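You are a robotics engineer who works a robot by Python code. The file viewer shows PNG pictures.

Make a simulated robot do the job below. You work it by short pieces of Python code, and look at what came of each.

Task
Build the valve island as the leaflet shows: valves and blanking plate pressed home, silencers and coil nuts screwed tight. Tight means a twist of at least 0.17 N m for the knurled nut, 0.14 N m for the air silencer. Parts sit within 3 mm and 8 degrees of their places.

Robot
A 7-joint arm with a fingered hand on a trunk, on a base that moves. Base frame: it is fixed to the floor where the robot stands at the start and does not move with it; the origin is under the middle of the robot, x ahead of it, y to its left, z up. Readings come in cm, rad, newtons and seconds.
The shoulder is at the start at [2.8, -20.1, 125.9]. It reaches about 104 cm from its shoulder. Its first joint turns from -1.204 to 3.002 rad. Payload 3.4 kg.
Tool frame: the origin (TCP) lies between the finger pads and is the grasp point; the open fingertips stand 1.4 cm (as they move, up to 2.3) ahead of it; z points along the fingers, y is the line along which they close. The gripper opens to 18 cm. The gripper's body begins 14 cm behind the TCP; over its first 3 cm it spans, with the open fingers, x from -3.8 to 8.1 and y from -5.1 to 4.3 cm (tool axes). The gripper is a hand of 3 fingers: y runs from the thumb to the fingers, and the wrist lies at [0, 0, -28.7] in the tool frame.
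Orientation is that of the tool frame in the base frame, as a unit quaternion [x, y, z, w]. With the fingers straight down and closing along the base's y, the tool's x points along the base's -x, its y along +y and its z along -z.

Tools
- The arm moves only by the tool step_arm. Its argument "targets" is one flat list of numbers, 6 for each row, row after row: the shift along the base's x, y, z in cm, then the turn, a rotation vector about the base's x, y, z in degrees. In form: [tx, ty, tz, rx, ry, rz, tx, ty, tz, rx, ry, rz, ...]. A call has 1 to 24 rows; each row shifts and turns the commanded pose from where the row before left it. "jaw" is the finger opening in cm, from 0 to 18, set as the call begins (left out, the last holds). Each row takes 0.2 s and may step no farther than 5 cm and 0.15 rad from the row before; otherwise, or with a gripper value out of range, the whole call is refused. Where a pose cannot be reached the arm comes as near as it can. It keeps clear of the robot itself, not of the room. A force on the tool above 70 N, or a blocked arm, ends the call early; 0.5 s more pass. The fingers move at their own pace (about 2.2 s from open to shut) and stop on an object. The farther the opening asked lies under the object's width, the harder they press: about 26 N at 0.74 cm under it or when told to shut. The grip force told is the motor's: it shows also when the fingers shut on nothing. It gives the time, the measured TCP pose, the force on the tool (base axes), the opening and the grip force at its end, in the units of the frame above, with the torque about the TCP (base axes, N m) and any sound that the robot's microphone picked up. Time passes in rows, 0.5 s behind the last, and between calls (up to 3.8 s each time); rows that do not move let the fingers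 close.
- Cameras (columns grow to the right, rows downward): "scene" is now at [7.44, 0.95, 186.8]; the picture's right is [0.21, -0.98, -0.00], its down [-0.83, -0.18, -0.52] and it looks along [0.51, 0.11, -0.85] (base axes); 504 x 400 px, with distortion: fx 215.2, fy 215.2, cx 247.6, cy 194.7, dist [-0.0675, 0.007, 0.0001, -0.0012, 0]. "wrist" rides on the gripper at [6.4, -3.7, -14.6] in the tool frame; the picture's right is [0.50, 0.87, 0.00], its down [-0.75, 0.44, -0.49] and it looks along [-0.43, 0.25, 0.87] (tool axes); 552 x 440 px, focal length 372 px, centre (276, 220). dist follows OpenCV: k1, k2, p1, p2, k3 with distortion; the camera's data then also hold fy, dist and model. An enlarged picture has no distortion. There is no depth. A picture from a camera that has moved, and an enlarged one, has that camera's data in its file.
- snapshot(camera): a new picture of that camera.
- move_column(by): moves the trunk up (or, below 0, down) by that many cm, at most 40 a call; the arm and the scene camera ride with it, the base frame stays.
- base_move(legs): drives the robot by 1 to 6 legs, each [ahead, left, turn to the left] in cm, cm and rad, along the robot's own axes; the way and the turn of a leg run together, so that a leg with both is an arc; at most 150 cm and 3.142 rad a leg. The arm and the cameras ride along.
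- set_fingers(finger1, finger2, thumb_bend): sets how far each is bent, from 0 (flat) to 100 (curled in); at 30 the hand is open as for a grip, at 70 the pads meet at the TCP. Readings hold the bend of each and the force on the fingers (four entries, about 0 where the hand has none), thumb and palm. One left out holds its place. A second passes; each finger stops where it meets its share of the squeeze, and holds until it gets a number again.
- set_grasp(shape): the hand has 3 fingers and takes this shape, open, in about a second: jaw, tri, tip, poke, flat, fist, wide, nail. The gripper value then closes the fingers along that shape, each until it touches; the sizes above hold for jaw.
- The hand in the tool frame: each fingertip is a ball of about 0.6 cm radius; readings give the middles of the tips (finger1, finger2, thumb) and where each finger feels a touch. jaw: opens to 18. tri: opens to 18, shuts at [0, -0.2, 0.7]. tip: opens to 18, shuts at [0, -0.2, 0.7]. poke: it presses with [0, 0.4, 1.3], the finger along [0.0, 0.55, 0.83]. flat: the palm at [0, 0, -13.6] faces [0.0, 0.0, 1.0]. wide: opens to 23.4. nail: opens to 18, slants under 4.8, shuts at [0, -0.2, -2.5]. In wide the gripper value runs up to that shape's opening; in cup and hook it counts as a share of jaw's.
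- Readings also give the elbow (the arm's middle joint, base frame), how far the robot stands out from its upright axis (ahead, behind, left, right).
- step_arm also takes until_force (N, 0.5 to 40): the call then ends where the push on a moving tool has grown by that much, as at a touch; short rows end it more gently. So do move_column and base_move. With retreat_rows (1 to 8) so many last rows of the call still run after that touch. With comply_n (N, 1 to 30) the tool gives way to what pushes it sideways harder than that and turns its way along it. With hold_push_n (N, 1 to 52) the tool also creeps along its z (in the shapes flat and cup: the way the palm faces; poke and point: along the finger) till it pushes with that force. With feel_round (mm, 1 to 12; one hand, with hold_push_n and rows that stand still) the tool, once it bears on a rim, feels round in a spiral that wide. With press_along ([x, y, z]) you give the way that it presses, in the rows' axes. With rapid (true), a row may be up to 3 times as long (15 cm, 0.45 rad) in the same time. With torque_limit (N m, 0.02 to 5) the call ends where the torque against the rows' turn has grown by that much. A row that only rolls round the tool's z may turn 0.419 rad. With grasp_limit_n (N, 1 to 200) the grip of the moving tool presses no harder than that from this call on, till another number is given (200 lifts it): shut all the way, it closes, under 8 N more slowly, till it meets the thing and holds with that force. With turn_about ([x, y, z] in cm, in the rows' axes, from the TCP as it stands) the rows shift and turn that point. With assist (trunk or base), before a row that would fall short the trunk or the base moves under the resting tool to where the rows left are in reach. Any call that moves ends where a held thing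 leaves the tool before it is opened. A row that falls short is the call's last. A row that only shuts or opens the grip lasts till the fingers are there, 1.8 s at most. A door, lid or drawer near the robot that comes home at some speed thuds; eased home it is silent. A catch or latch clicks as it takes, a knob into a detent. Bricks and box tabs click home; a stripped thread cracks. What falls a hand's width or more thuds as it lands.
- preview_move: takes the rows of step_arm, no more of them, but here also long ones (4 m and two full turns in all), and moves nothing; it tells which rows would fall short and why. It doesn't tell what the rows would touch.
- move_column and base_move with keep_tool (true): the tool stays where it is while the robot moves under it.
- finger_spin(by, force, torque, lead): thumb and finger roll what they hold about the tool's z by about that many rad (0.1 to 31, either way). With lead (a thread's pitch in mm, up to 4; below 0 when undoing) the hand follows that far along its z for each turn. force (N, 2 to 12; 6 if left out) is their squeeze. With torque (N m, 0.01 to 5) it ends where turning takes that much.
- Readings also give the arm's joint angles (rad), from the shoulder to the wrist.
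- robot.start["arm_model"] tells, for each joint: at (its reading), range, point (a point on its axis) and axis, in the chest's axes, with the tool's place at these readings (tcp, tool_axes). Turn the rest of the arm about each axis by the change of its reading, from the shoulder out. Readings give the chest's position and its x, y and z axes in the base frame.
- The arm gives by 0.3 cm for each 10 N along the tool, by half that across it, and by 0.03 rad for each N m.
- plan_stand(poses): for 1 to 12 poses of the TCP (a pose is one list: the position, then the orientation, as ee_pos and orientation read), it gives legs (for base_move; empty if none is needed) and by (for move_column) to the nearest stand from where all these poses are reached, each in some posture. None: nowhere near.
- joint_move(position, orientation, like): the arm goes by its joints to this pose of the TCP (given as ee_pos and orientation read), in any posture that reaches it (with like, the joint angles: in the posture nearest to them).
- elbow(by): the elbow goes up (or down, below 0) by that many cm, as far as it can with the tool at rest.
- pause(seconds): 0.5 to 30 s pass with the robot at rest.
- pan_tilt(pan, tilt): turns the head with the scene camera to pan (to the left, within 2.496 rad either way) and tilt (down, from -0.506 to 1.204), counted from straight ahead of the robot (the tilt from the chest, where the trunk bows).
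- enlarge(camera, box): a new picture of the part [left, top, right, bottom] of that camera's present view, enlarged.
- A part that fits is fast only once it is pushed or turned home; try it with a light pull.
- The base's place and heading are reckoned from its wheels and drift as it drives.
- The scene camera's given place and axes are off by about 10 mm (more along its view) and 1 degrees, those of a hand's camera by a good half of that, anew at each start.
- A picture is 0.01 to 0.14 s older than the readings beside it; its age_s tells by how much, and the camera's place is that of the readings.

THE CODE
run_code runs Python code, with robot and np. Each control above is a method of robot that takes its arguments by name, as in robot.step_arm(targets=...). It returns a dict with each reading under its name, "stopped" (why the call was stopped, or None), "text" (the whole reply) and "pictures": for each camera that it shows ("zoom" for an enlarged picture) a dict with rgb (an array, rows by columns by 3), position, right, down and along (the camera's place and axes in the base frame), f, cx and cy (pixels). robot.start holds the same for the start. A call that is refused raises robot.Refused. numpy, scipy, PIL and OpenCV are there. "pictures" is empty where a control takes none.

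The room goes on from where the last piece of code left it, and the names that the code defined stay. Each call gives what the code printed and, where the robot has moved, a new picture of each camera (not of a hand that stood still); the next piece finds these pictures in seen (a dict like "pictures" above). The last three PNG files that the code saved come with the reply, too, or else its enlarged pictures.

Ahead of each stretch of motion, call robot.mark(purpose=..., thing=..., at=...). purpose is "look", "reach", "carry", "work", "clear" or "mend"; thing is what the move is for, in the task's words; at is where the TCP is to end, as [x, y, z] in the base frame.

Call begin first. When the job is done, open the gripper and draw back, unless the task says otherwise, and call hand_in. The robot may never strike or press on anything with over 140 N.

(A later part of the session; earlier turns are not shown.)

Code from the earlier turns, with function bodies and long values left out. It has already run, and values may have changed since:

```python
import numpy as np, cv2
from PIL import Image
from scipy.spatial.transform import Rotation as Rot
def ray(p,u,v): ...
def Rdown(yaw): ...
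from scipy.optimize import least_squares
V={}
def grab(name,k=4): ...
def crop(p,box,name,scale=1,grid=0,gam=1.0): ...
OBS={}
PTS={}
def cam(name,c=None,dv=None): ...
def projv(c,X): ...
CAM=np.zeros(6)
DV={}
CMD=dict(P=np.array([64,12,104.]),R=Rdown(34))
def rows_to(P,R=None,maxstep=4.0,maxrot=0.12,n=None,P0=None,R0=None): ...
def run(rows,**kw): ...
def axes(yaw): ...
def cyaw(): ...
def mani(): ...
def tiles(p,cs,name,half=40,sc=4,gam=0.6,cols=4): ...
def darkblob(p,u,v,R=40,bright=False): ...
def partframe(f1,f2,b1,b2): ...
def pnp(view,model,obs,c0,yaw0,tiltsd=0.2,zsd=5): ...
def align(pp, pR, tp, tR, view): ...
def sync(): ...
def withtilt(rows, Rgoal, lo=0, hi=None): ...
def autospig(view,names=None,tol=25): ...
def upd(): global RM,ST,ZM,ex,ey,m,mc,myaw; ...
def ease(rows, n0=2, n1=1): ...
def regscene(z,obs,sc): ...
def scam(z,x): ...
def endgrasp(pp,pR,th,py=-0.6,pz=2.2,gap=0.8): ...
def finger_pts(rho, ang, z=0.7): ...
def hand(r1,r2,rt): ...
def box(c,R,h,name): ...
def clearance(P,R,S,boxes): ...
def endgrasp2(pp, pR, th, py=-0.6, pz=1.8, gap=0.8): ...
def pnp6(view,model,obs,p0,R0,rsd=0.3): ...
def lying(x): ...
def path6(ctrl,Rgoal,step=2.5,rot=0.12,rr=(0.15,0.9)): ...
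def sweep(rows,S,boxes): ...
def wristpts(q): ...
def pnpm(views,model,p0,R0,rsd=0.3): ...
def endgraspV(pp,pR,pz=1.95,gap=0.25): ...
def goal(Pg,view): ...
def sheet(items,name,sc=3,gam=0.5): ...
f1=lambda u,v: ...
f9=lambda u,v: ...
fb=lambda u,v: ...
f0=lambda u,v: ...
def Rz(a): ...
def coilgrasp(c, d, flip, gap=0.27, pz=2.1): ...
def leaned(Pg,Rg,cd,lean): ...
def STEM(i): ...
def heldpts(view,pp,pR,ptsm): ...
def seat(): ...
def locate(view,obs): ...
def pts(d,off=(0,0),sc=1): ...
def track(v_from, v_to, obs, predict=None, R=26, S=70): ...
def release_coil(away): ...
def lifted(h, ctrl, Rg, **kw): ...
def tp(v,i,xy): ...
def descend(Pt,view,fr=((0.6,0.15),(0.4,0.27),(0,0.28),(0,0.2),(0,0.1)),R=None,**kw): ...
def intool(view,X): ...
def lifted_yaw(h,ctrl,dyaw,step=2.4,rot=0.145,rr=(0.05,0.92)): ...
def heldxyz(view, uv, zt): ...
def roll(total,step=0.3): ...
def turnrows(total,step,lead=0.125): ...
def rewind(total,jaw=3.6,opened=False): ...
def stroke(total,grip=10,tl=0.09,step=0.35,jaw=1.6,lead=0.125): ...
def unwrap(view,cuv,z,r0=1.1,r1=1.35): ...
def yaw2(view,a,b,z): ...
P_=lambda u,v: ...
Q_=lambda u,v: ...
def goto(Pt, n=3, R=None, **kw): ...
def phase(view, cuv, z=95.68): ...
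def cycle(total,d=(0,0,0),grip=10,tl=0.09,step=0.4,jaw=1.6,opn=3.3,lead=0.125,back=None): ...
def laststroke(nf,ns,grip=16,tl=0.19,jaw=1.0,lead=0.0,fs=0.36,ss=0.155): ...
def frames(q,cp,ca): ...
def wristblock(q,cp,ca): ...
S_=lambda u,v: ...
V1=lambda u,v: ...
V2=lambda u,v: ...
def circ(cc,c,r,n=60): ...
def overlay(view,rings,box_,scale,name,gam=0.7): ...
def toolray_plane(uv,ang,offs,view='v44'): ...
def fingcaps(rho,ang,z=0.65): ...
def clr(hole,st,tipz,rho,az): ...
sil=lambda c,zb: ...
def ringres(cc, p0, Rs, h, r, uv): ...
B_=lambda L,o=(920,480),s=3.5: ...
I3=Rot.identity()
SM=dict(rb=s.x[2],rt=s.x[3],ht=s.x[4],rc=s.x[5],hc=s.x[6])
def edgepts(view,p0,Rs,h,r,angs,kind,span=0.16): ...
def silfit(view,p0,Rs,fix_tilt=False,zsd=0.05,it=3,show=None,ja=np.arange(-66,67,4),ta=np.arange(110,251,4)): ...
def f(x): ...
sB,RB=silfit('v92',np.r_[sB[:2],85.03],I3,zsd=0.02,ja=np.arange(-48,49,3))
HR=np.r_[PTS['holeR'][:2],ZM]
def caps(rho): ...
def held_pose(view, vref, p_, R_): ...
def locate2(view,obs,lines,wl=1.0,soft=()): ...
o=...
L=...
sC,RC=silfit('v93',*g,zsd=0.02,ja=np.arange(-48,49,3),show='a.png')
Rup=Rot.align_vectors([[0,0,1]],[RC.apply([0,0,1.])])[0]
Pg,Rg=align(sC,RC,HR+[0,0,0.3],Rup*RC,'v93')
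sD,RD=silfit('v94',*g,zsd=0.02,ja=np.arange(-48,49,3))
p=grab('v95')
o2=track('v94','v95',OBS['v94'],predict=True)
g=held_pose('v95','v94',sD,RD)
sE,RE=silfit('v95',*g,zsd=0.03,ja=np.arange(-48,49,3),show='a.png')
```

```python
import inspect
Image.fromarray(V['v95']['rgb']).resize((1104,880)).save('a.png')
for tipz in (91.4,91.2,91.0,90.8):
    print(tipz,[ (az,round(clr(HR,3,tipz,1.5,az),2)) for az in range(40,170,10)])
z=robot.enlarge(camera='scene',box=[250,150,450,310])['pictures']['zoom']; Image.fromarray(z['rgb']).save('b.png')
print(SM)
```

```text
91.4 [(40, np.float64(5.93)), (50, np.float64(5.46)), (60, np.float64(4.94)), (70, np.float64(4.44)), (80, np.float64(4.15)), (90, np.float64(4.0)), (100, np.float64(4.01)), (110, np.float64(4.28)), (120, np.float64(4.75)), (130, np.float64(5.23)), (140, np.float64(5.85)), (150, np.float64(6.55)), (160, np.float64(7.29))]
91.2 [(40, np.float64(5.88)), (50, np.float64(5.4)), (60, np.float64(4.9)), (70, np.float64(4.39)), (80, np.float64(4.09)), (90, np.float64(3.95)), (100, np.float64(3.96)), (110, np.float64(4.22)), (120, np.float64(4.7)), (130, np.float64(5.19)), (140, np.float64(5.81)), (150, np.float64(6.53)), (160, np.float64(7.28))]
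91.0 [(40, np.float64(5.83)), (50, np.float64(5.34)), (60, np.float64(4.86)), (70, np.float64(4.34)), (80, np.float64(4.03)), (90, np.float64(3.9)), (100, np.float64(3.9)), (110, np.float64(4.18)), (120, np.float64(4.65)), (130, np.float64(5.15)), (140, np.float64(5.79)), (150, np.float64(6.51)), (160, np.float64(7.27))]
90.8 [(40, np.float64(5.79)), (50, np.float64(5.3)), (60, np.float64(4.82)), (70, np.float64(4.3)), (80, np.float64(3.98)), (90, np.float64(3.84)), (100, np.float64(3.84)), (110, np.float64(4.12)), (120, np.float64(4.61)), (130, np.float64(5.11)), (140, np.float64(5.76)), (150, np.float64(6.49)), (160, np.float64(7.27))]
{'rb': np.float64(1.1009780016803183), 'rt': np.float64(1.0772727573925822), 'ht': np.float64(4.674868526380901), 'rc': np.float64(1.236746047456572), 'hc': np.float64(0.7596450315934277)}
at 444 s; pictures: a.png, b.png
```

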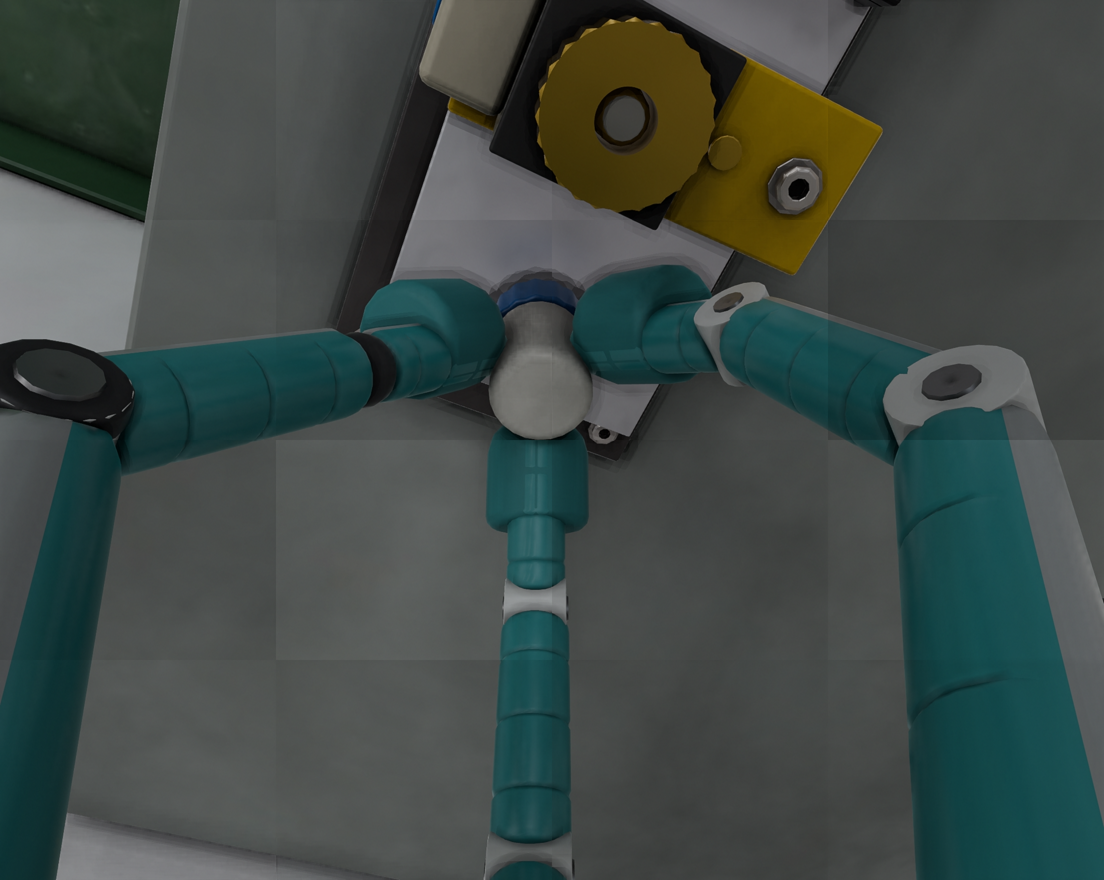

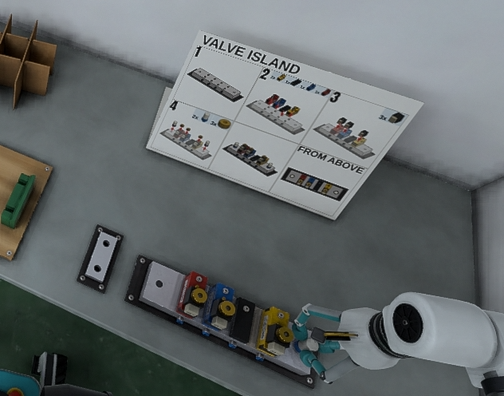

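```python
print(STEM(4),STEM(1))
for rho in (1.45,1.6,1.9):
  for tipz in (91.4,91.1,90.9):
    print(rho,tipz,[ (az,float(round(clr(HR,4,tipz,rho,az),2))) for az in range(50,160,10)])
for rho in (0.65,0.75,0.9,1.1,1.3):
  for tipz in (92.9,92.35,92.1,91.9):
    print(rho,tipz,min(float(round(clr(HR,4,tipz,rho,az),2)) for az in range(60,140,4)))
crop(V['v95'],(880,400,1300,1000),'a.png',2,gam=0.6)
```

```text
[ 43.754 -18.032  95.431] [44.192 -3.054 95.431]
1.45 91.4 [(50, 1.18), (60, 0.92), (70, 0.31), (80, -0.4), (90, -0.63), (100, -0.73), (110, -0.48), (120, -0.06), (130, 0.37), (140, 1.01), (150, 1.74)]
1.45 91.1 [(50, 1.01), (60, 0.74), (70, 0.31), (80, -0.43), (90, -0.76), (100, -0.74), (110, -0.51), (120, -0.12), (130, 0.33), (140, 0.99), (150, 1.73)]
1.45 90.9 [(50, 0.89), (60, 0.61), (70, 0.31), (80, -0.43), (90, -0.76), (100, -0.79), (110, -0.58), (120, -0.19), (130, 0.28), (140, 0.97), (150, 1.73)]
1.6 91.4 [(50, 1.11), (60, 0.85), (70, 0.32), (80, -0.43), (90, -0.75), (100, -0.72), (110, -0.55), (120, -0.14), (130, 0.31), (140, 0.99), (150, 1.73)]
1.6 91.1 [(50, 0.94), (60, 0.66), (70, 0.32), (80, -0.43), (90, -0.76), (100, -0.85), (110, -0.56), (120, -0.22), (130, 0.26), (140, 0.96), (150, 1.72)]
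1.6 90.9 [(50, 0.82), (60, 0.53), (70, 0.32), (80, -0.43), (90, -0.87), (100, -0.85), (110, -0.65), (120, -0.26), (130, 0.22), (140, 0.96), (150, 1.72)]
1.9 91.4 [(50, 0.96), (60, 0.69), (70, 0.37), (80, -0.4), (90, -0.86), (100, -0.95), (110, -0.67), (120, -0.32), (130, 0.2), (140, 0.94), (150, 1.72)]
1.9 91.1 [(50, 0.79), (60, 0.51), (70, 0.31), (80, -0.4), (90, -0.99), (100, -0.96), (110, -0.71), (120, -0.41), (130, 0.14), (140, 0.93), (150, 1.72)]
1.9 90.9 [(50, 0.68), (60, 0.38), (70, 0.18), (80, -0.4), (90, -0.99), (100, -1.06), (110, -0.78), (120, -0.42), (130, 0.14), (140, 0.92), (150, 1.72)]
0.65 92.9 0.27
0.65 92.35 0.08
0.65 92.1 0.0
0.65 91.9 -0.06
0.75 92.9 0.21
0.75 92.35 0.03
0.75 92.1 -0.07
0.75 91.9 -0.1
0.9 92.9 0.1
0.9 92.35 -0.05
0.9 92.1 -0.17
0.9 91.9 -0.2
1.1 92.9 -0.05
1.1 92.35 -0.21
1.1 92.1 -0.29
1.1 91.9 -0.35
1.3 92.9 -0.2
1.3 92.35 -0.36
1.3 92.1 -0.39
1.3 91.9 -0.49
at 444 s; pictures: a.png
```

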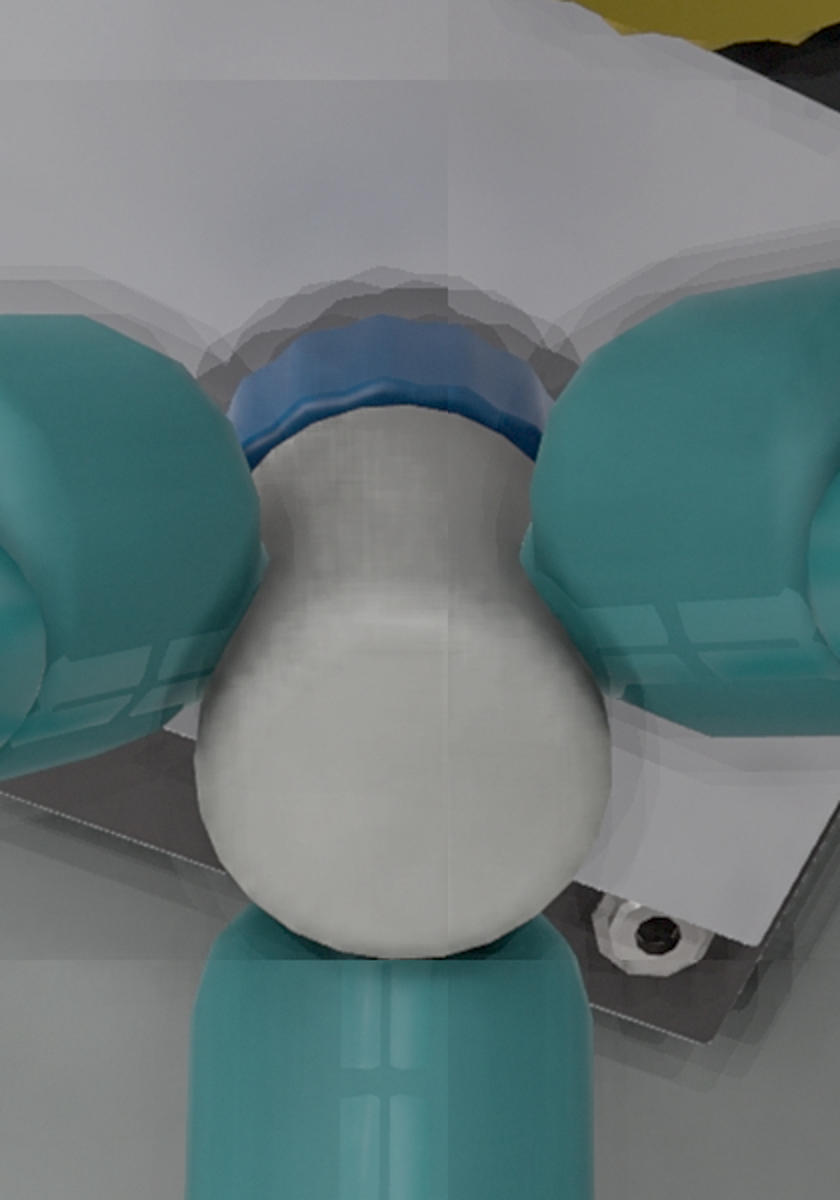

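```python
sync()
robot.mark(purpose='work',thing='air silencer',at=[44.65,-23.78,92.7])
ab=np.r_[(sE[:2]+HR[:2])/2-CMD['P'][:2],0]
rows=[[0]*6]*2+[[0,0,0,0,0,-9.0]]*4
r=run(rows,hold_push_n=4,torque_limit=0.1,turn_about=[float(x) for x in ab])
grab('v96'); crop(V['v96'],(600,100,1600,1200),'a.png',1,gam=0.7)
s96,R96=silfit('v96',sE,RE,ja=np.arange(-48,49,3),zsd=0.1)
```

```text
t 446.0 pos [44.59, -23.69, 92.63] yaw -133.8 tilt [ 1.56 -1.33] F [0.8, -1.4, 3.0] M [0.01, -0.02, -0.03] gap 1.89 grip 9.1
   tips [[1.33, 0.85, 0.69], [-1.25, 0.78, 0.7], [0.03, -1.33, 0.71]] ff [9.1, 8.7, 0.0, 0.1, 7.4, 0.0] q [1.44, 1.955, -1.59, 2.009, -1.623, 1.375, -2.124]
   >> touch: [[1.03, 0.77, 0.63], [-0.9, 0.68, 0.71], [0.01, -0.92, 0.69]]
   >> joints allow a turn about the tool's z of: [5.061, -0.873]
   stopped: None
stub end [ 44.799 -23.661  88.204] axis tilt [-0.21  -0.646] n 33 36 rms 0.0025 sd [0.008 0.006 0.081] [0.72 0.2 ]
at 446 s; pictures: scene, wrist, a.png
```

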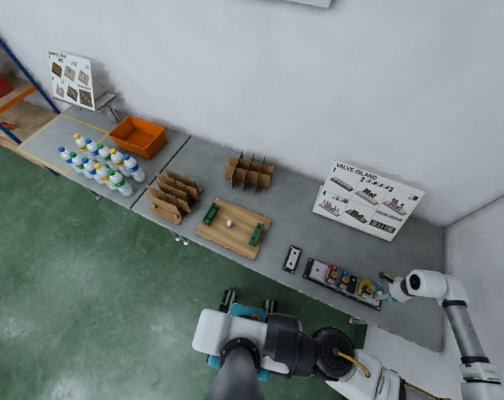

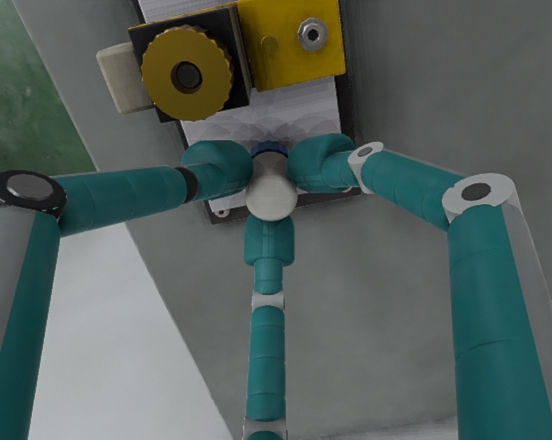

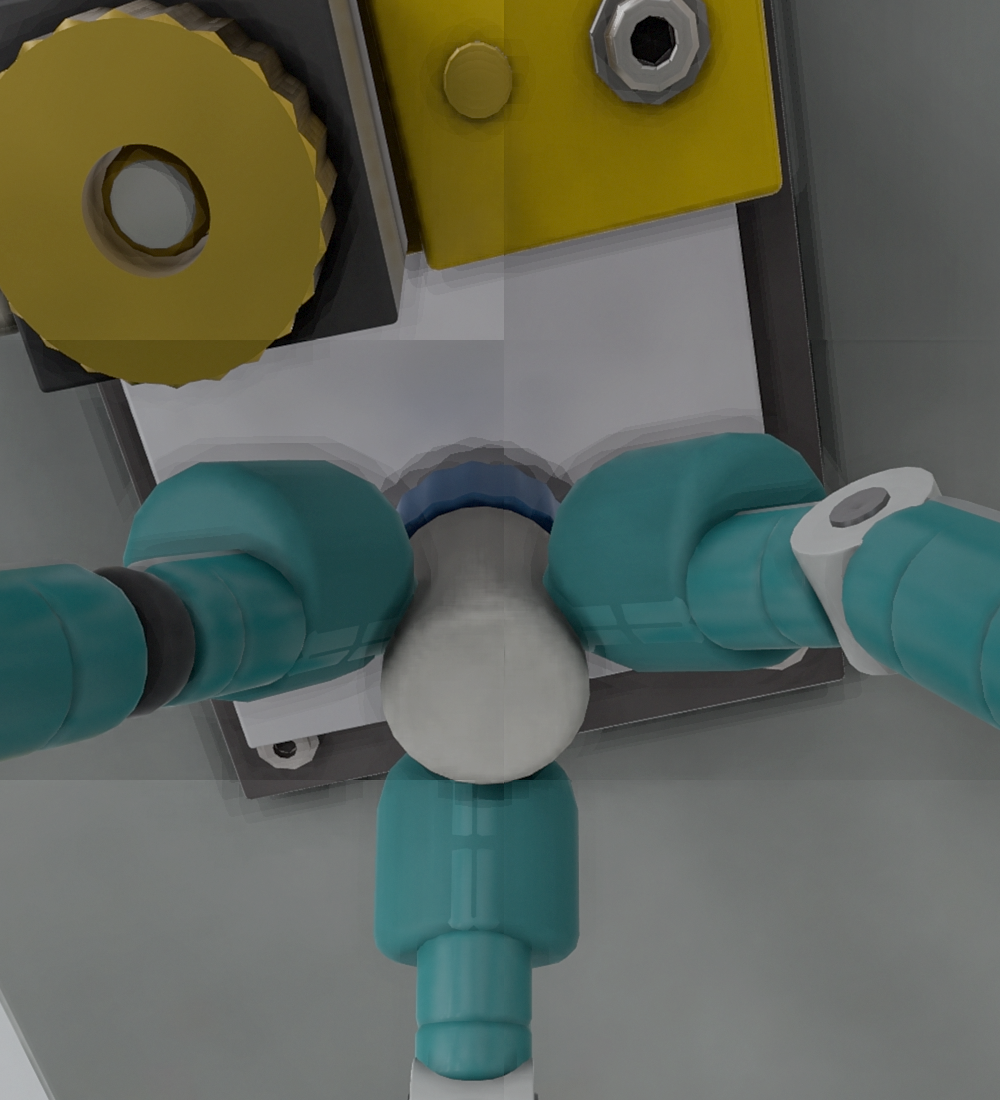

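```python
sync()
AXR=np.array([44.76,-23.78])
robot.mark(purpose='reach',thing='air silencer',at=[44.76,-23.78,94.7])
rows=np.vstack([np.zeros((1,6)),rows_to([AXR[0],AXR[1],94.75],Rdown(-126),n=3)])
r=run(rows,jaw=2.9)
grab('v97'); crop(V['v97'],(600,100,1600,1200),'a.png',1,gam=0.7)
s97,R97=silfit('v97',s96,R96,zsd=0.3)
```

```text
t 448.2 pos [44.93, -23.77, 94.67] yaw -126.4 tilt [-0.    0.26] F [0.4, -0.8, -0.5] M [-0.01, 0.0, 0.0] gap 2.98 grip 0.0
   tips [[1.8, 1.08, 0.73], [-1.76, 1.02, 0.68], [0.01, -2.12, 0.68]] ff [0.1, 0.0, 0.0, 0.1, 0.0, 0.1] q [1.442, 1.943, -1.538, 1.974, -1.567, 1.442, -2.283]
   >> joints allow a turn about the tool's z of: [5.236, -0.698]
stub end [ 44.698 -23.809  88.25 ] axis tilt [0.105 0.329] n 34 35 rms 0.0023 sd [0.006 0.005 0.1  ] [0.67 0.16]
at 448 s; pictures: scene, wrist, a.png
```

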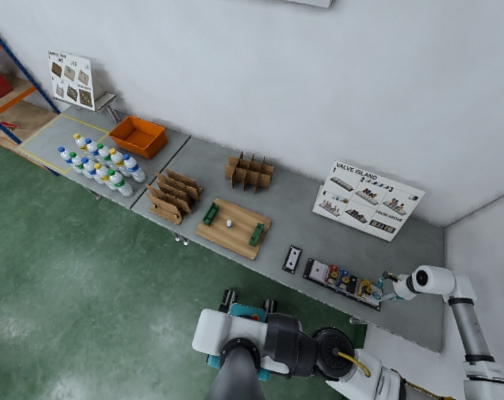

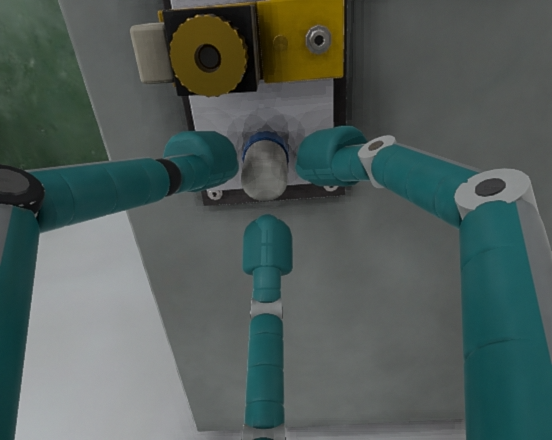

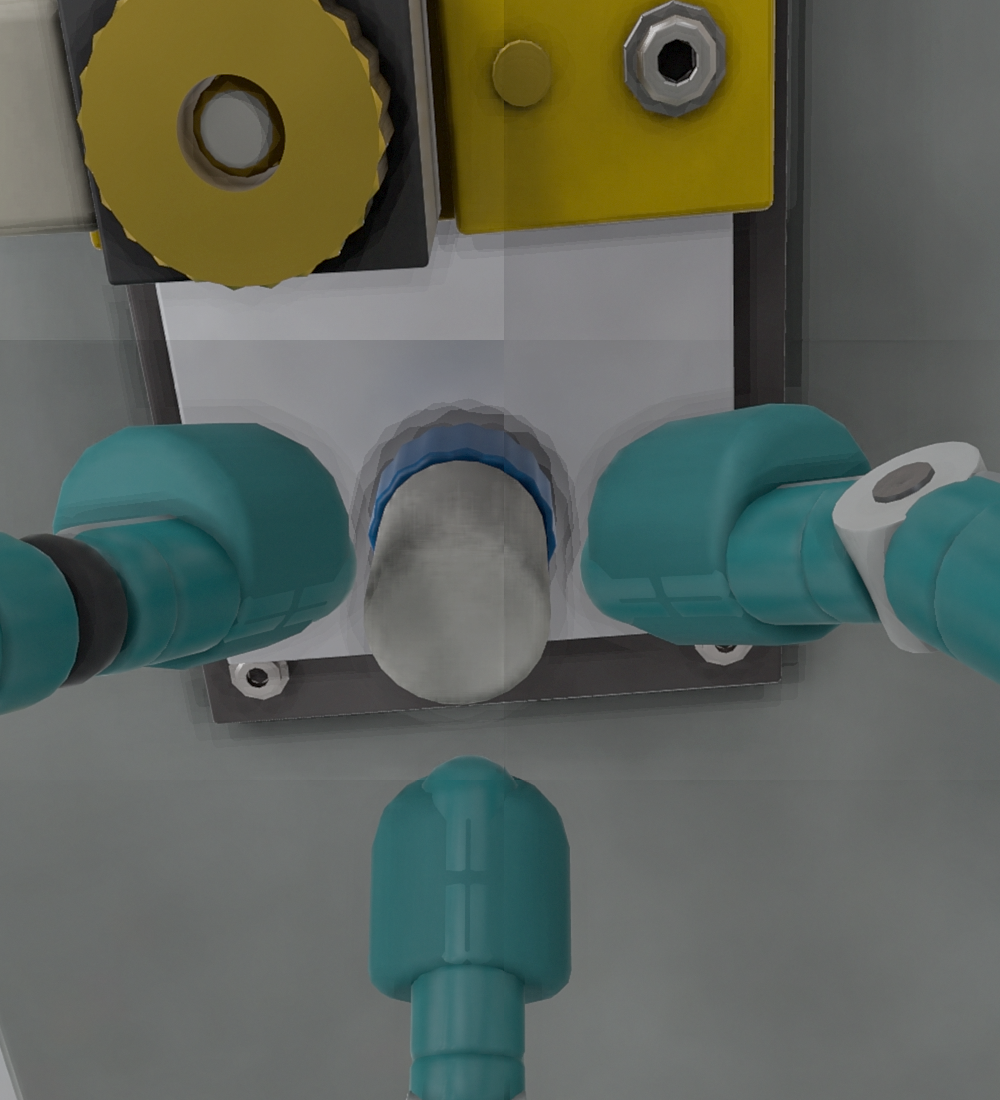

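```python
rows=rows_to(CMD['P']+[-0.22,-0.03,0.0],Rdown(-96),n=4)
r=run(np.vstack([rows,np.zeros((1,6))]),jaw=0.3)
grab('v98'); crop(V['v98'],(600,100,1600,1200),'a.png',1,gam=0.7)
```

```text
t 449.7 pos [44.71, -23.82, 94.74] yaw -96.2 tilt [0.17 0.15] F [0.7, -0.2, -0.1] M [-0.01, 0.05, 0.0] gap 0.01 grip 7.4
   tips [[0.43, 0.27, 0.76], [-0.5, 0.29, 0.86], [0.0, -0.59, 0.76]] ff [0.0, 0.0, 0.0, 0.0, 0.0, 0.0] q [1.478, 1.943, -1.583, 1.976, -1.585, 1.44, -2.808]
   >> joints allow a turn about the tool's z of: [5.76, -0.175]
at 450 s; pictures: scene, wrist, a.png
```

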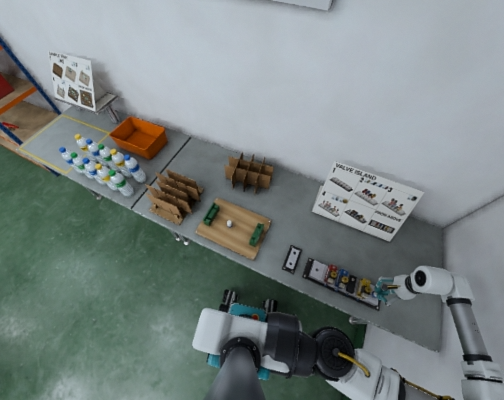

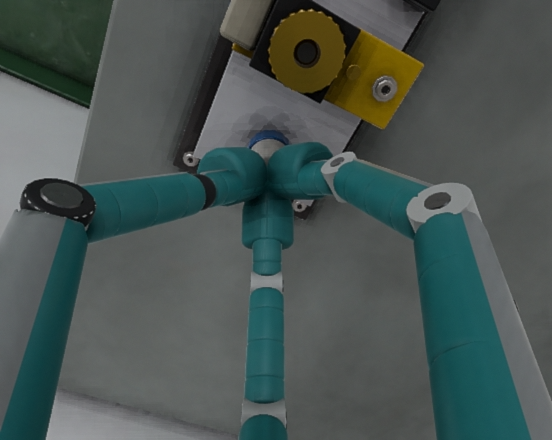

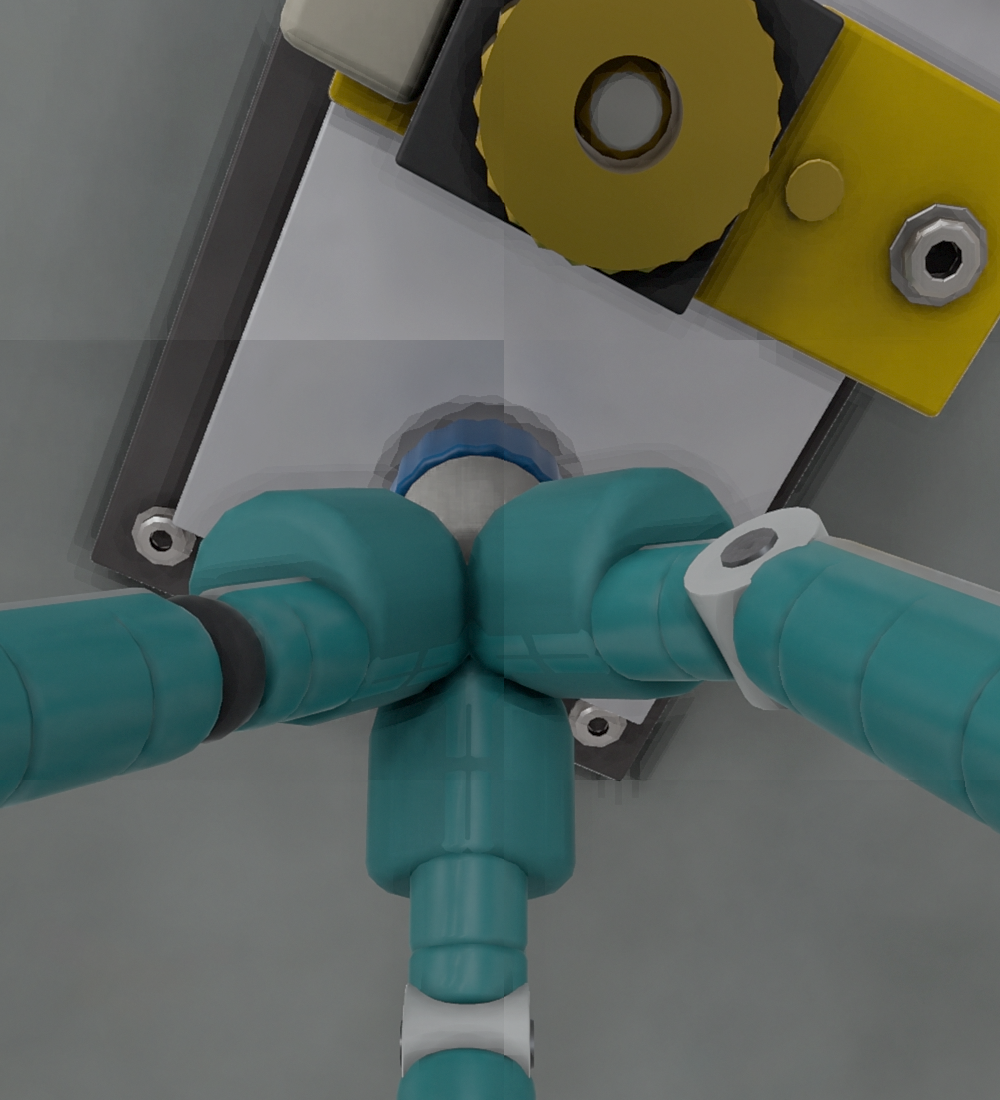

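```python
def colfit(view,p0,ja=np.arange(-36,37,2)):
    cc=cam(view); x=np.array(p0[:2],float); z0=p0[2]
    for k in range(3):
        J=edgepts(view,np.r_[x,z0],I3,2.1,SM['rb'],ja,'blue',0.3 if k==0 else 0.08)
        s=least_squares(lambda x:ringres(cc,np.r_[x,z0],I3,2.1,SM['rb'],J)/0.008,x,loss='soft_l1'); x=s.x
    P=V[view]['P']; print('axis',np.round(x,3),'minus TCP',np.round(x-P[:2],3),'n',len(J),'rms',round(float(np.median(np.abs(s.fun)))*0.008,4))
    return x
def teeth(view,xy,z0,h=2.1,n=16,span=34):
    # azimuth (mod 360/n) of the collar's teeth from the outline of its top edge
    cc=cam(view); g=V[view]['rgb'].astype(np.float32); c=np.r_[xy,z0+h]
    a0=np.arctan2(*(cc['position']-c)[[1,0]]); th=a0+np.radians(np.arange(-span,span,0.25)); rr=np.linspace(1.16,1.27,10)
    X=c+np.stack([np.outer(rr,np.cos(th)),np.outer(rr,np.sin(th)),np.zeros((10,len(th)))],-1)
    uv=projv(cc,X.reshape(-1,3)).reshape(10,-1,2).astype(np.float32)
    s=cv2.remap(g[...,0],uv[...,0],uv[...,1],cv2.INTER_LINEAR).mean(0); s=s-np.polyval(np.polyfit(th-a0,s,2),th-a0)
    F=(s*np.exp(1j*n*th)).sum(); return round(float(np.degrees(np.angle(F))/n%(360/n)),1),round(float(abs(F)/len(s)),1)
for v in ('v95','v96','v97','v98'):
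    x=colfit(v,[44.72,-23.78,88.2]); print(v,teeth(v,x,88.2))
```

```text
axis [ 44.787 -23.752] minus TCP [0.147 0.068] n 37 rms 0.0025
v95 (14.0, 0.8)
axis [ 44.79 -23.69] minus TCP [ 0.2 -0. ] n 37 rms 0.0025
v96 (1.4, 1.2)
axis [ 44.7   -23.811] minus TCP [-0.23  -0.041] n 37 rms 0.0025
v97 (0.3, 1.9)
axis [ 44.799 -23.729] minus TCP [0.089 0.091] n 37 rms 0.0027
v98 (22.2, 1.8)
at 450 s; pictures: none, as the robot has not moved
```

```python
robot.mark(purpose='work',thing='air silencer',at=[44.76,-23.8,94.1])
rows=np.vstack([np.tile([0.03,0.01,-0.1,0,0,0],(3,1)),np.zeros((2,6)),turnrows(5.6,0.3,lead=0)])
r=run(rows,hold_push_n=12,torque_limit=0.12)
grab('v99'); crop(V['v99'],(600,100,1600,1200),'a.png',1,gam=0.7)
x=colfit('v99',[44.75,-23.76,88.12]); print(teeth('v99',x,88.12))
```

```text
t 455.3 pos [44.75, -23.8, 94.47] yaw -57.0 tilt [0.16 0.05] F [-1.2, -0.3, 10.0] M [0.05, -0.03, 0.03] gap 0.01 grip 9.4
   tips [[0.42, 0.1, 0.74], [-0.37, 0.14, 0.72], [0.06, -0.54, 0.78]] ff [0.0, 0.0, 0.0, 0.1, 0.1, 0.1] q [1.096, 1.957, -1.342, 1.97, -1.497, 1.281, 2.784]
   >> joints allow a turn about the tool's z of: [0.175, -5.76]
   stopped: None
axis [ 44.647 -23.751] minus TCP [-0.103  0.049] n 37 rms 0.0025
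(13.8, 1.2)
at 455 s; pictures: scene, wrist, a.png
```

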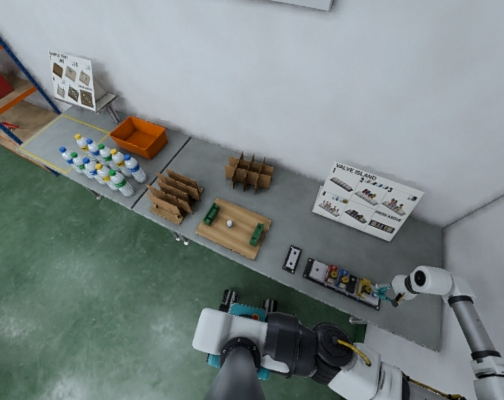

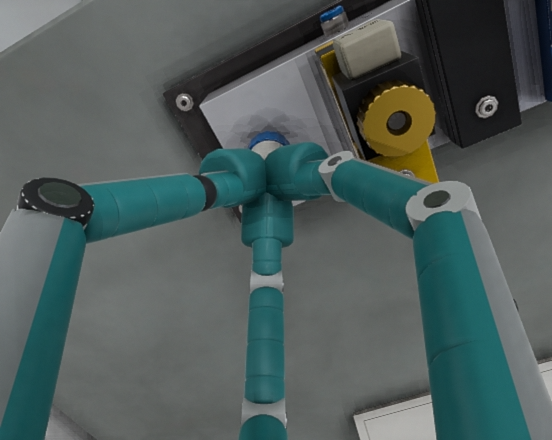

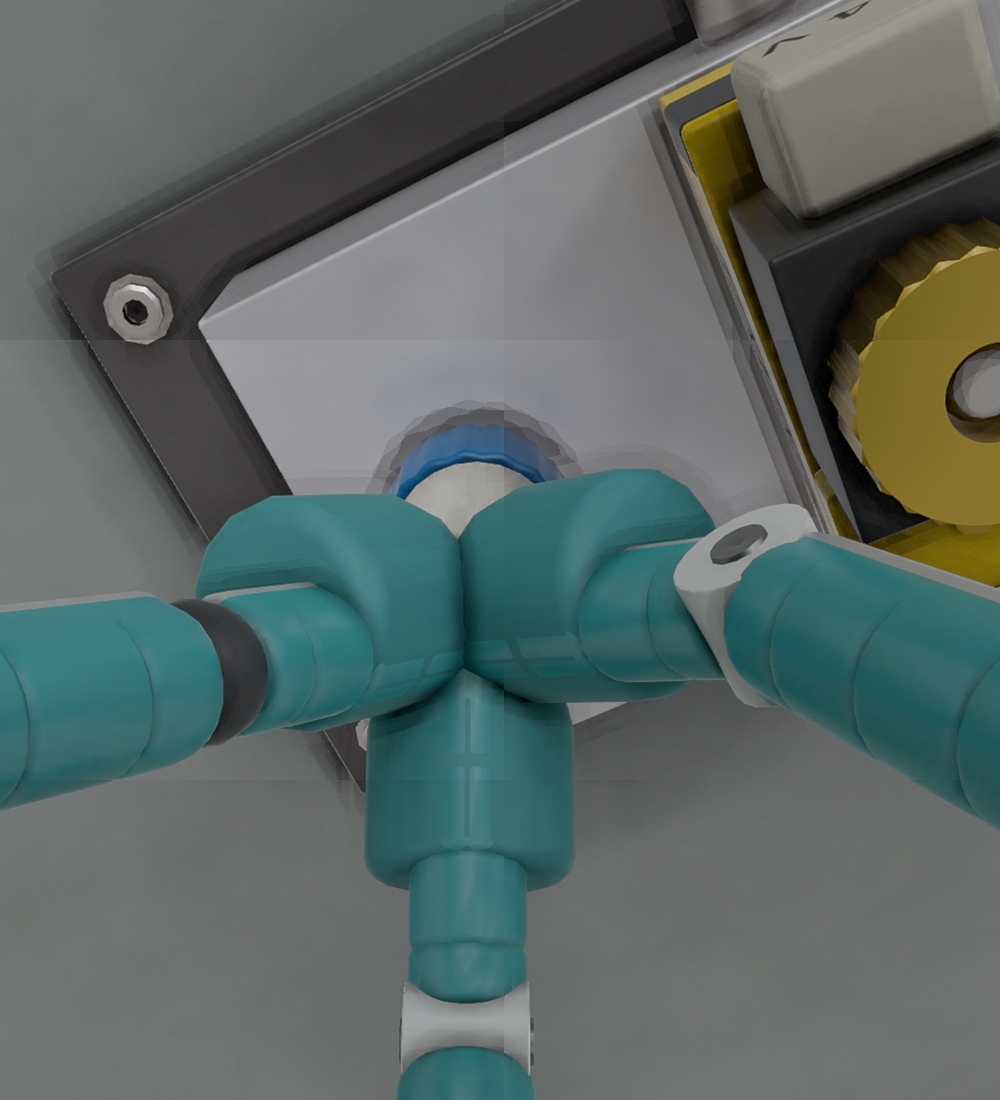

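```python
rows=np.vstack([[0,0,0.7,0,0,0],np.zeros((1,6)),turnrows(-5.6,0.41)])
r=run(rows,torque_limit=0.15)
grab('v100'); crop(V['v100'],(600,100,1600,1200),'a.png',1,gam=0.7)
x=colfit('v100',[44.75,-23.76,88.12]); print(teeth('v100',x,88.12))
print(PTS); print(OBS.get('v95'),OBS.get('v94'))
```

```text
t 459.1 pos [44.94, -23.73, 94.49] yaw -96.2 tilt [0.17 0.15] F [-0.2, 0.1, -0.7] M [-0.01, 0.03, 0.0] gap 0.01 grip 9.1
   tips [[0.36, 0.23, 0.65], [-0.37, 0.14, 0.72], [0.06, -0.54, 0.78]] ff [0.0, 0.0, 0.0, 0.0, 0.0, 0.1] q [1.189, 1.95, -1.398, 1.976, -1.518, 1.321, -2.81]
   >> joints allow a turn about the tool's z of: [5.76, -0.175]
axis [ 44.697 -23.847] minus TCP [-0.243 -0.117] n 37 rms 0.0028
(13.3, 1.2)
{'s4f': array([ 42.557, -17.995,  89.38 ]), 's4b': array([ 46.151, -18.104,  89.373]), 's3f': array([ 42.699, -13.003,  89.382]), 's3b': array([ 46.309, -13.11 ,  89.382]), 's2f': array([42.849, -8.011, 89.376]), 's2b': array([46.445, -8.115, 89.39 ]), 's1f': array([42.995, -3.023, 89.382]), 's1b': array([46.588, -3.121, 89.392]), 'holeR': array([ 44.802, -23.781,  88.536]), 'holeL': array([45.572,  2.622, 88.555]), 'cRF': array([ 40.955, -25.923,  88.543]), 'cRB': array([ 48.512, -26.145,  88.548]), 'cLF': array([41.856,  4.988, 88.57 ]), 'cLB': array([49.387,  4.816, 88.543]), 'scRF': array([ 40.69 , -27.46 ,  85.811]), 'scRB': array([ 48.69 , -27.706,  85.729]), 'scLF': array([41.66 ,  6.515, 85.757]), 'nutA': array([ 63.66, -12.11,  86.22]), 'coilA': array([55.241, -1.057, 87.933]), 'coilB': array([ 69.493, -16.102,  87.934]), 'h1': array([44.101, 14.476, 86.74 ]), 'h2': array([49.697, 14.308, 86.736]), 'hs1': array([52.338, 12.225, 85.553]), 'hs2': array([52.47 , 16.244, 85.607]), 'bs': array([60.937, 31.599, 86.263]), 'b_stem': array([37.086, 10.131,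 91.827]), 'b_screw': array([36.419, 13.972, 89.194]), 'k_b1': array([62.221,  9.011, 86.585]), 'k_b2': array([60.628, 11.452, 86.575]), 'k_f1': array([68.305, 13.002, 86.577]), 'k_f2': array([66.708, 15.473, 86.577]), 'k_screw': array([62.81 , 11.156, 86.799]), 'y_f1': array([61.587, 17.447, 87.869]), 'y_f2': array([59.279, 19.349, 87.872]), 'y_b1': array([66.258, 23.184, 88.848]), 'y_b2': array([63.967, 25.056, 88.864]), 'y_stem': array([62.006, 20.336, 91.83 ]), 'y_screw': array([64.491, 23.352, 89.189]), 'r_f1': array([77.727, 17.55 , 87.87 ]), 'r_f2': array([74.862, 16.986, 87.868]), 'r_b1': array([76.352, 24.781, 88.858]), 'r_b2': array([73.461, 24.178, 88.852]), 'r_m2': array([74.069, 21.068, 88.853]), 'r_stem': array([75.857, 19.725, 91.825]), 'r_btn': array([75.363, 22.039, 89.027]), 'r_screw': array([75.098, 23.541, 89.19 ]), 'r_0f2': array([74.856, 16.956, 85.044]), 'r_0b2': array([73.437, 24.136, 85.04 ]), 'y_0f1': array([61.565, 17.472, 85.041]), 'y_0f2': array([59.285, 19.347, 85.044]), 'y_m1': array([64.191, 20.631, 88.855]), 'y_m2': array([61.884, 22.534, 88.855]), 'nutB': array([ 36.85, -31.65,  86.22]), 'Kk_b1': array([ 48.787, -11.723,  90.182]), 'Kk_b2': array([ 48.69 , -14.637,  90.173]), 'Kk_f1': array([ 41.525, -11.498,  90.174]), 'Kk_f2': array([ 41.413, -14.438,  90.174]), 'Kk_screw': array([ 47.073, -13.141,  90.397]), 'b_btn': array([36.701, 12.493, 89.095]), 'Rf1': array([41.659, -4.471, 91.461]), 'Rf2': array([41.746, -1.492, 91.461]), 'Rb1': array([49.037, -4.676, 92.461]), 'Rb2': array([49.123, -1.718, 92.461]), 'Rm1': array([45.768, -4.591, 92.461]), 'Rm2': array([45.855, -1.612, 92.461]), 'Rstem': array([44.192, -3.054, 95.431]), 'Rscrew': array([48.095, -3.168, 92.791]), 'Rbtn': array([46.581, -3.124, 92.611]), 'R0b1': array([49.037, -4.676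, 88.551]), 'R0f1': array([41.66 , -4.461, 88.551]), 'R0b2': array([49.123, -1.718, 88.551]), 'R0f2': array([41.746, -1.502, 88.551]), 'Rl1': array([47.569, -4.663, 89.763]), 'Rl2': array([47.554, -4.663, 91.171]), 'Rl3': array([43.158, -4.535, 91.159]), 'Rl4': array([43.169, -4.535, 89.775]), 'Bf1': array([41.515, -9.462, 91.461]), 'Bf2': array([41.602, -6.483, 91.461]), 'Bb1': array([48.892, -9.667, 92.461]), 'Bb2': array([48.978, -6.709, 92.461]), 'Bm1': array([45.623, -9.582, 92.461]), 'Bm2': array([45.71 , -6.603, 92.461]), 'Bstem': array([44.047, -8.045, 95.431]), 'Bscrew': array([47.95 , -8.159, 92.791]), 'Bbtn': array([46.436, -8.115, 92.611]), 'B0b1': array([48.892, -9.667, 88.551]), 'B0f1': array([41.515, -9.452, 88.551]), 'B0b2': array([48.978, -6.709, 88.551]), 'B0f2': array([41.601, -6.493, 88.551]), 'Bl1': array([47.424, -9.655, 89.763]), 'Bl2': array([47.409, -9.654, 91.171]), 'Bl3': array([43.013, -9.526, 91.159]), 'Bl4': array([43.025, -9.526, 89.775]), 'Yf1': array([ 41.222, -19.449,  91.461]), 'Yf2': array([ 41.309, -16.47 ,  91.461]), 'Yb1': array([ 48.599, -19.654,  92.461]), 'Yb2': array([ 48.685, -16.695,  92.461]), 'Ym1': array([ 45.33 , -19.568,  92.461]), 'Ym2': array([ 45.417, -16.59 ,  92.461]), 'Ystem': array([ 43.754, -18.032,  95.431]), 'Yscrew': array([ 47.657, -18.146,  92.791]), 'Ybtn': array([ 46.143, -18.101,  92.611]), 'Y0b1': array([ 48.599, -19.654,  88.551]), 'Y0f1': array([ 41.222, -19.439,  88.551]), 'Y0b2': array([ 48.685, -16.695,  88.551]), 'Y0f2': array([ 41.308, -16.48 ,  88.551]), 'Yl1': array([ 47.131, -19.641,  89.763]), 'Yl2': array([ 47.116, -19.64 ,  91.171]), 'Yl3': array([ 42.72 , -19.512,  91.159]), 'Yl4': array([ 42.732, -19.513,  89.775]), 'nutC': array([ 49.481, -47.185,  86.22 ])}
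{'Yscrew': (np.float64(1597.7734682612072), np.float64(379.66219663342144)), 'Ybtn': (np.float64(1450.6671811238994), np.float64(303.94290285806335)), 'Yb1': (np.float64(1589.1345532205767), np.float64(551.3771815499293)), 'Yb2': (np.float64(1768.0919707489977), np.float64(257.357155663047)), 'Yf1': (np.float64(893.6183941660631), np.float64(219.70331707574428)), 'Ystem': (np.float64(1247.5189886118237), np.float64(230.74871564600858)), 'cRB': (np.float64(1258.618143805512), np.float64(873.2305161720342)), 'scRB': (np.float64(1207.7724490445103), np.float64(866.2857036690209))} {'Yscrew': (np.float64(1570.316761792158), np.float64(365.9900155934008)), 'Ybtn': (np.float64(1429.9207045868554), np.float64(295.76268802825473)), 'Yb1': (np.float64(1563.9516525963743), np.float64(531.3453376095935)), 'Yb2': (np.float64(1732.272414042509), np.float64(249.94505920992742)), 'Yf1': (np.float64(899.5367308831828), np.float64(213.28974604987093)), 'Ystem': (np.float64(1237.854429990593), np.float64(223.82293186314212)), 'cRB': (np.float64(1251.3970611952188), np.float64(849.0312137579203)), 'scRB': (np.float64(1202.7120953122378), np.float64(844.804163308793))}
at 459 s; pictures: scene, wrist, a.png
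```

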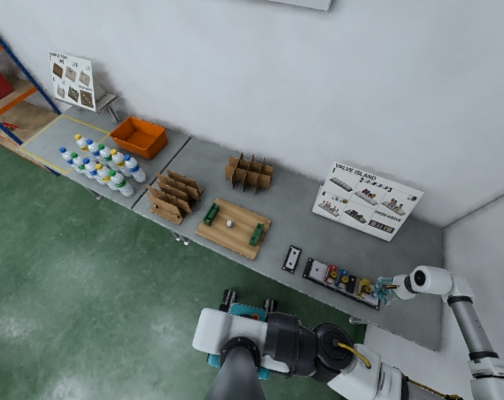

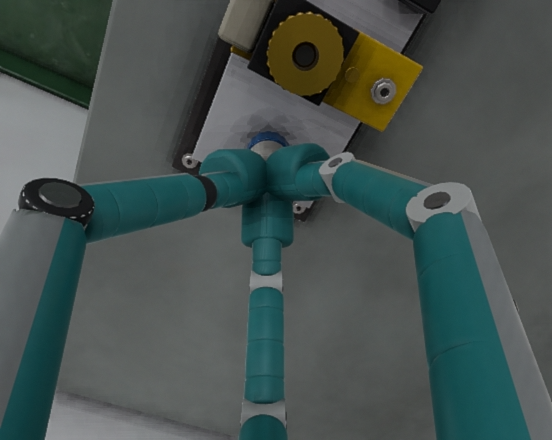

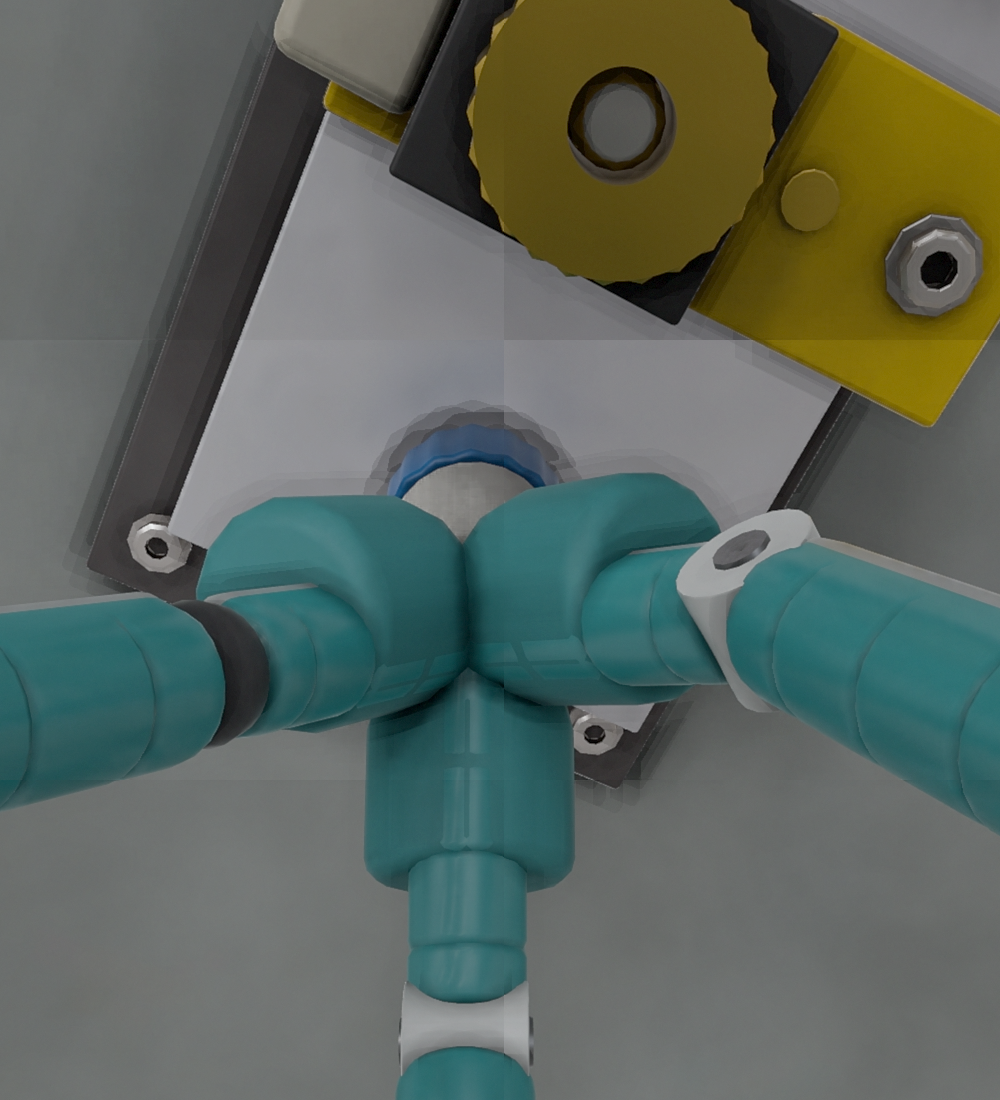

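```python
OBS['v98']=track('v95','v98',OBS['v95'],predict=True)
ob=dict(OBS['v98'])
# add the front corner screw and the manifold's front corner by hand from the crop
ob['scRF']=(600+160.5,100+540.5)
locate2('v98',ob,[]); OBS['v98']=ob
OBS['v100']=track('v98','v100',ob,predict=True); locate2('v100',OBS['v100'],[])
def hfit(view,xy,z0,ja=np.arange(-36,37,2)):
    cc=cam(view); u=(cc['position'][:2]-xy); u/=np.linalg.norm(u); t=np.array([-u[1],u[0]]); x=np.array([0,z0])
    for k in range(3):
        p=np.r_[xy+t*x[0],x[1]]
        J=edgepts(view,p,I3,2.1,SM['rb'],ja,'blue',0.3 if k==0 else 0.08)
        s=least_squares(lambda x:ringres(cc,np.r_[xy+t*x[0],x[1]],I3,2.1,SM['rb'],J)/0.008,x,loss='soft_l1'); x=s.x
    print(view,'stub z %.3f side %.3f'%(x[1],x[0]),'true TCP',np.round(V[view]['P']+DV.get(view,np.zeros(6))[3:],2),'teeth',teeth(view,xy+t*x[0],x[1])); return x[1]
XYR=np.array([44.80,-23.77])
for v in ('v95','v98','v100'): hfit(v,XYR,88.2)
```

```text
dv [ -8.6 -52.9  -6.3] [-0.433  0.091  0.122] {'Yscrew': [10.3, 11.3], 'Yb1': [7.2, 5.6], 'Yb2': [3.7, 13.1], 'Yf1': [14.3, 15.6], 'Ystem': [-26.0, -30.1], 'cRB': [1.1, -7.2], 'scRB': [-3.9, -9.7], 'scRF': [-2.1, 4.7]} []
dv [ -7.2 -52.1  -6.8] [-0.311  0.187  0.091] {'Yscrew': [10.7, 10.7], 'Yb1': [7.3, 5.0], 'Yb2': [3.6, 12.8], 'Yf1': [15.1, 14.8], 'Ystem': [-26.3, -28.7], 'cRB': [1.0, -7.1], 'scRB': [-4.5, -9.5], 'scRF': [-2.1, 4.9]} []
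v95 stub z 88.138 side 0.005 true TCP [ 44.56 -23.85  92.74] teeth (13.9, 0.8)
v98 stub z 87.788 side 0.147 true TCP [ 44.28 -23.73  94.86] teeth (21.6, 2.0)
v100 stub z 87.707 side 0.150 true TCP [ 44.63 -23.54  94.58] teeth (11.3, 0.8)
at 459 s; pictures: none, as the robot has not moved
```

```python
C_=lambda u,v:(600+u,100+v)
ob={'Ystem':C_(626,111),'Ybtn':C_(815,191),'Yscrew':C_(942,260),'Yb1':C_(934,416),'scRF':C_(160,540),'scRB':C_(598,726),'cRF':C_(174,525),'cRB':C_(641,724)}
DV.pop('v98',None); DV.pop('v100',None)
locate2('v98',ob,[]); OBS['v98']=ob
def track2(vf,vt,obs,R=24,S=30):
    A=cv2.cvtColor(V[vf]['rgb'],cv2.COLOR_RGB2GRAY).astype(np.float32); B=cv2.cvtColor(V[vt]['rgb'],cv2.COLOR_RGB2GRAY).astype(np.float32); out={}
    for k,(u,v) in obs.items():
        RR=60 if k=='Ystem' else 40 if k=='Ybtn' else 12 if k[0]=='c' or k[:2]=='sc' else R
        pu,pv=np.array([u,v])+projv(cam(vt,None,np.zeros(6)),PTS[k])[0]-projv(cam(vf,None,np.zeros(6)),PTS[k])[0]
        T_=cv2.getRectSubPix(A,(2*RR+1,2*RR+1),(float(u),float(v))); Sx=cv2.getRectSubPix(B,(2*(RR+S)+1,2*(RR+S)+1),(float(pu),float(pv)))
        M=cv2.matchTemplate(Sx,T_,cv2.TM_CCOEFF_NORMED); j,i=np.unravel_index(M.argmax(),M.shape)
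        if M.max()>0.85 and 0<i<2*S and 0<j<2*S:
            dx=(M[j,i-1]-M[j,i+1])/(2*(M[j,i-1]-2*M[j,i]+M[j,i+1])); dy=(M[j-1,i]-M[j+1,i])/(2*(M[j-1,i]-2*M[j,i]+M[j+1,i]))
            out[k]=(pu+i-S+dx,pv+j-S+dy)
    return out
OBS['v100']=track2('v98','v100',ob); locate2('v100',OBS['v100'],[])
for v in ('v98','v100'): hfit(v,XYR,88.2)
```

```text
dv [-1.9 -2.1  0.2] [-0.031 -0.005  0.003] {'Ystem': [0.5, -0.5], 'Ybtn': [-1.6, -1.0], 'Yscrew': [0.2, -0.6], 'Yb1': [0.4, 2.1], 'scRF': [1.9, 1.5], 'scRB': [-0.7, -0.5], 'cRF': [-0.3, -1.0], 'cRB': [-0.4, 0.5]} []
dv [-1.9 -1.  -0.7] [ 0.077  0.103 -0.044] {'Ystem': [1.1, -0.5], 'Ybtn': [-1.6, -1.0], 'Yscrew': [0.1, -0.6], 'Yb1': [0.3, 2.0], 'scRF': [2.0, 1.5], 'scRB': [-0.8, -0.6], 'cRF': [-0.5, -0.8], 'cRB': [-0.3, 0.3]} []
v98 stub z 88.091 side 0.011 true TCP [ 44.68 -23.82  94.74] teeth (22.3, 1.9)
v100 stub z 87.997 side 0.012 true TCP [ 45.02 -23.63  94.45] teeth (13.3, 1.2)
at 459 s; pictures: none, as the robot has not moved
```

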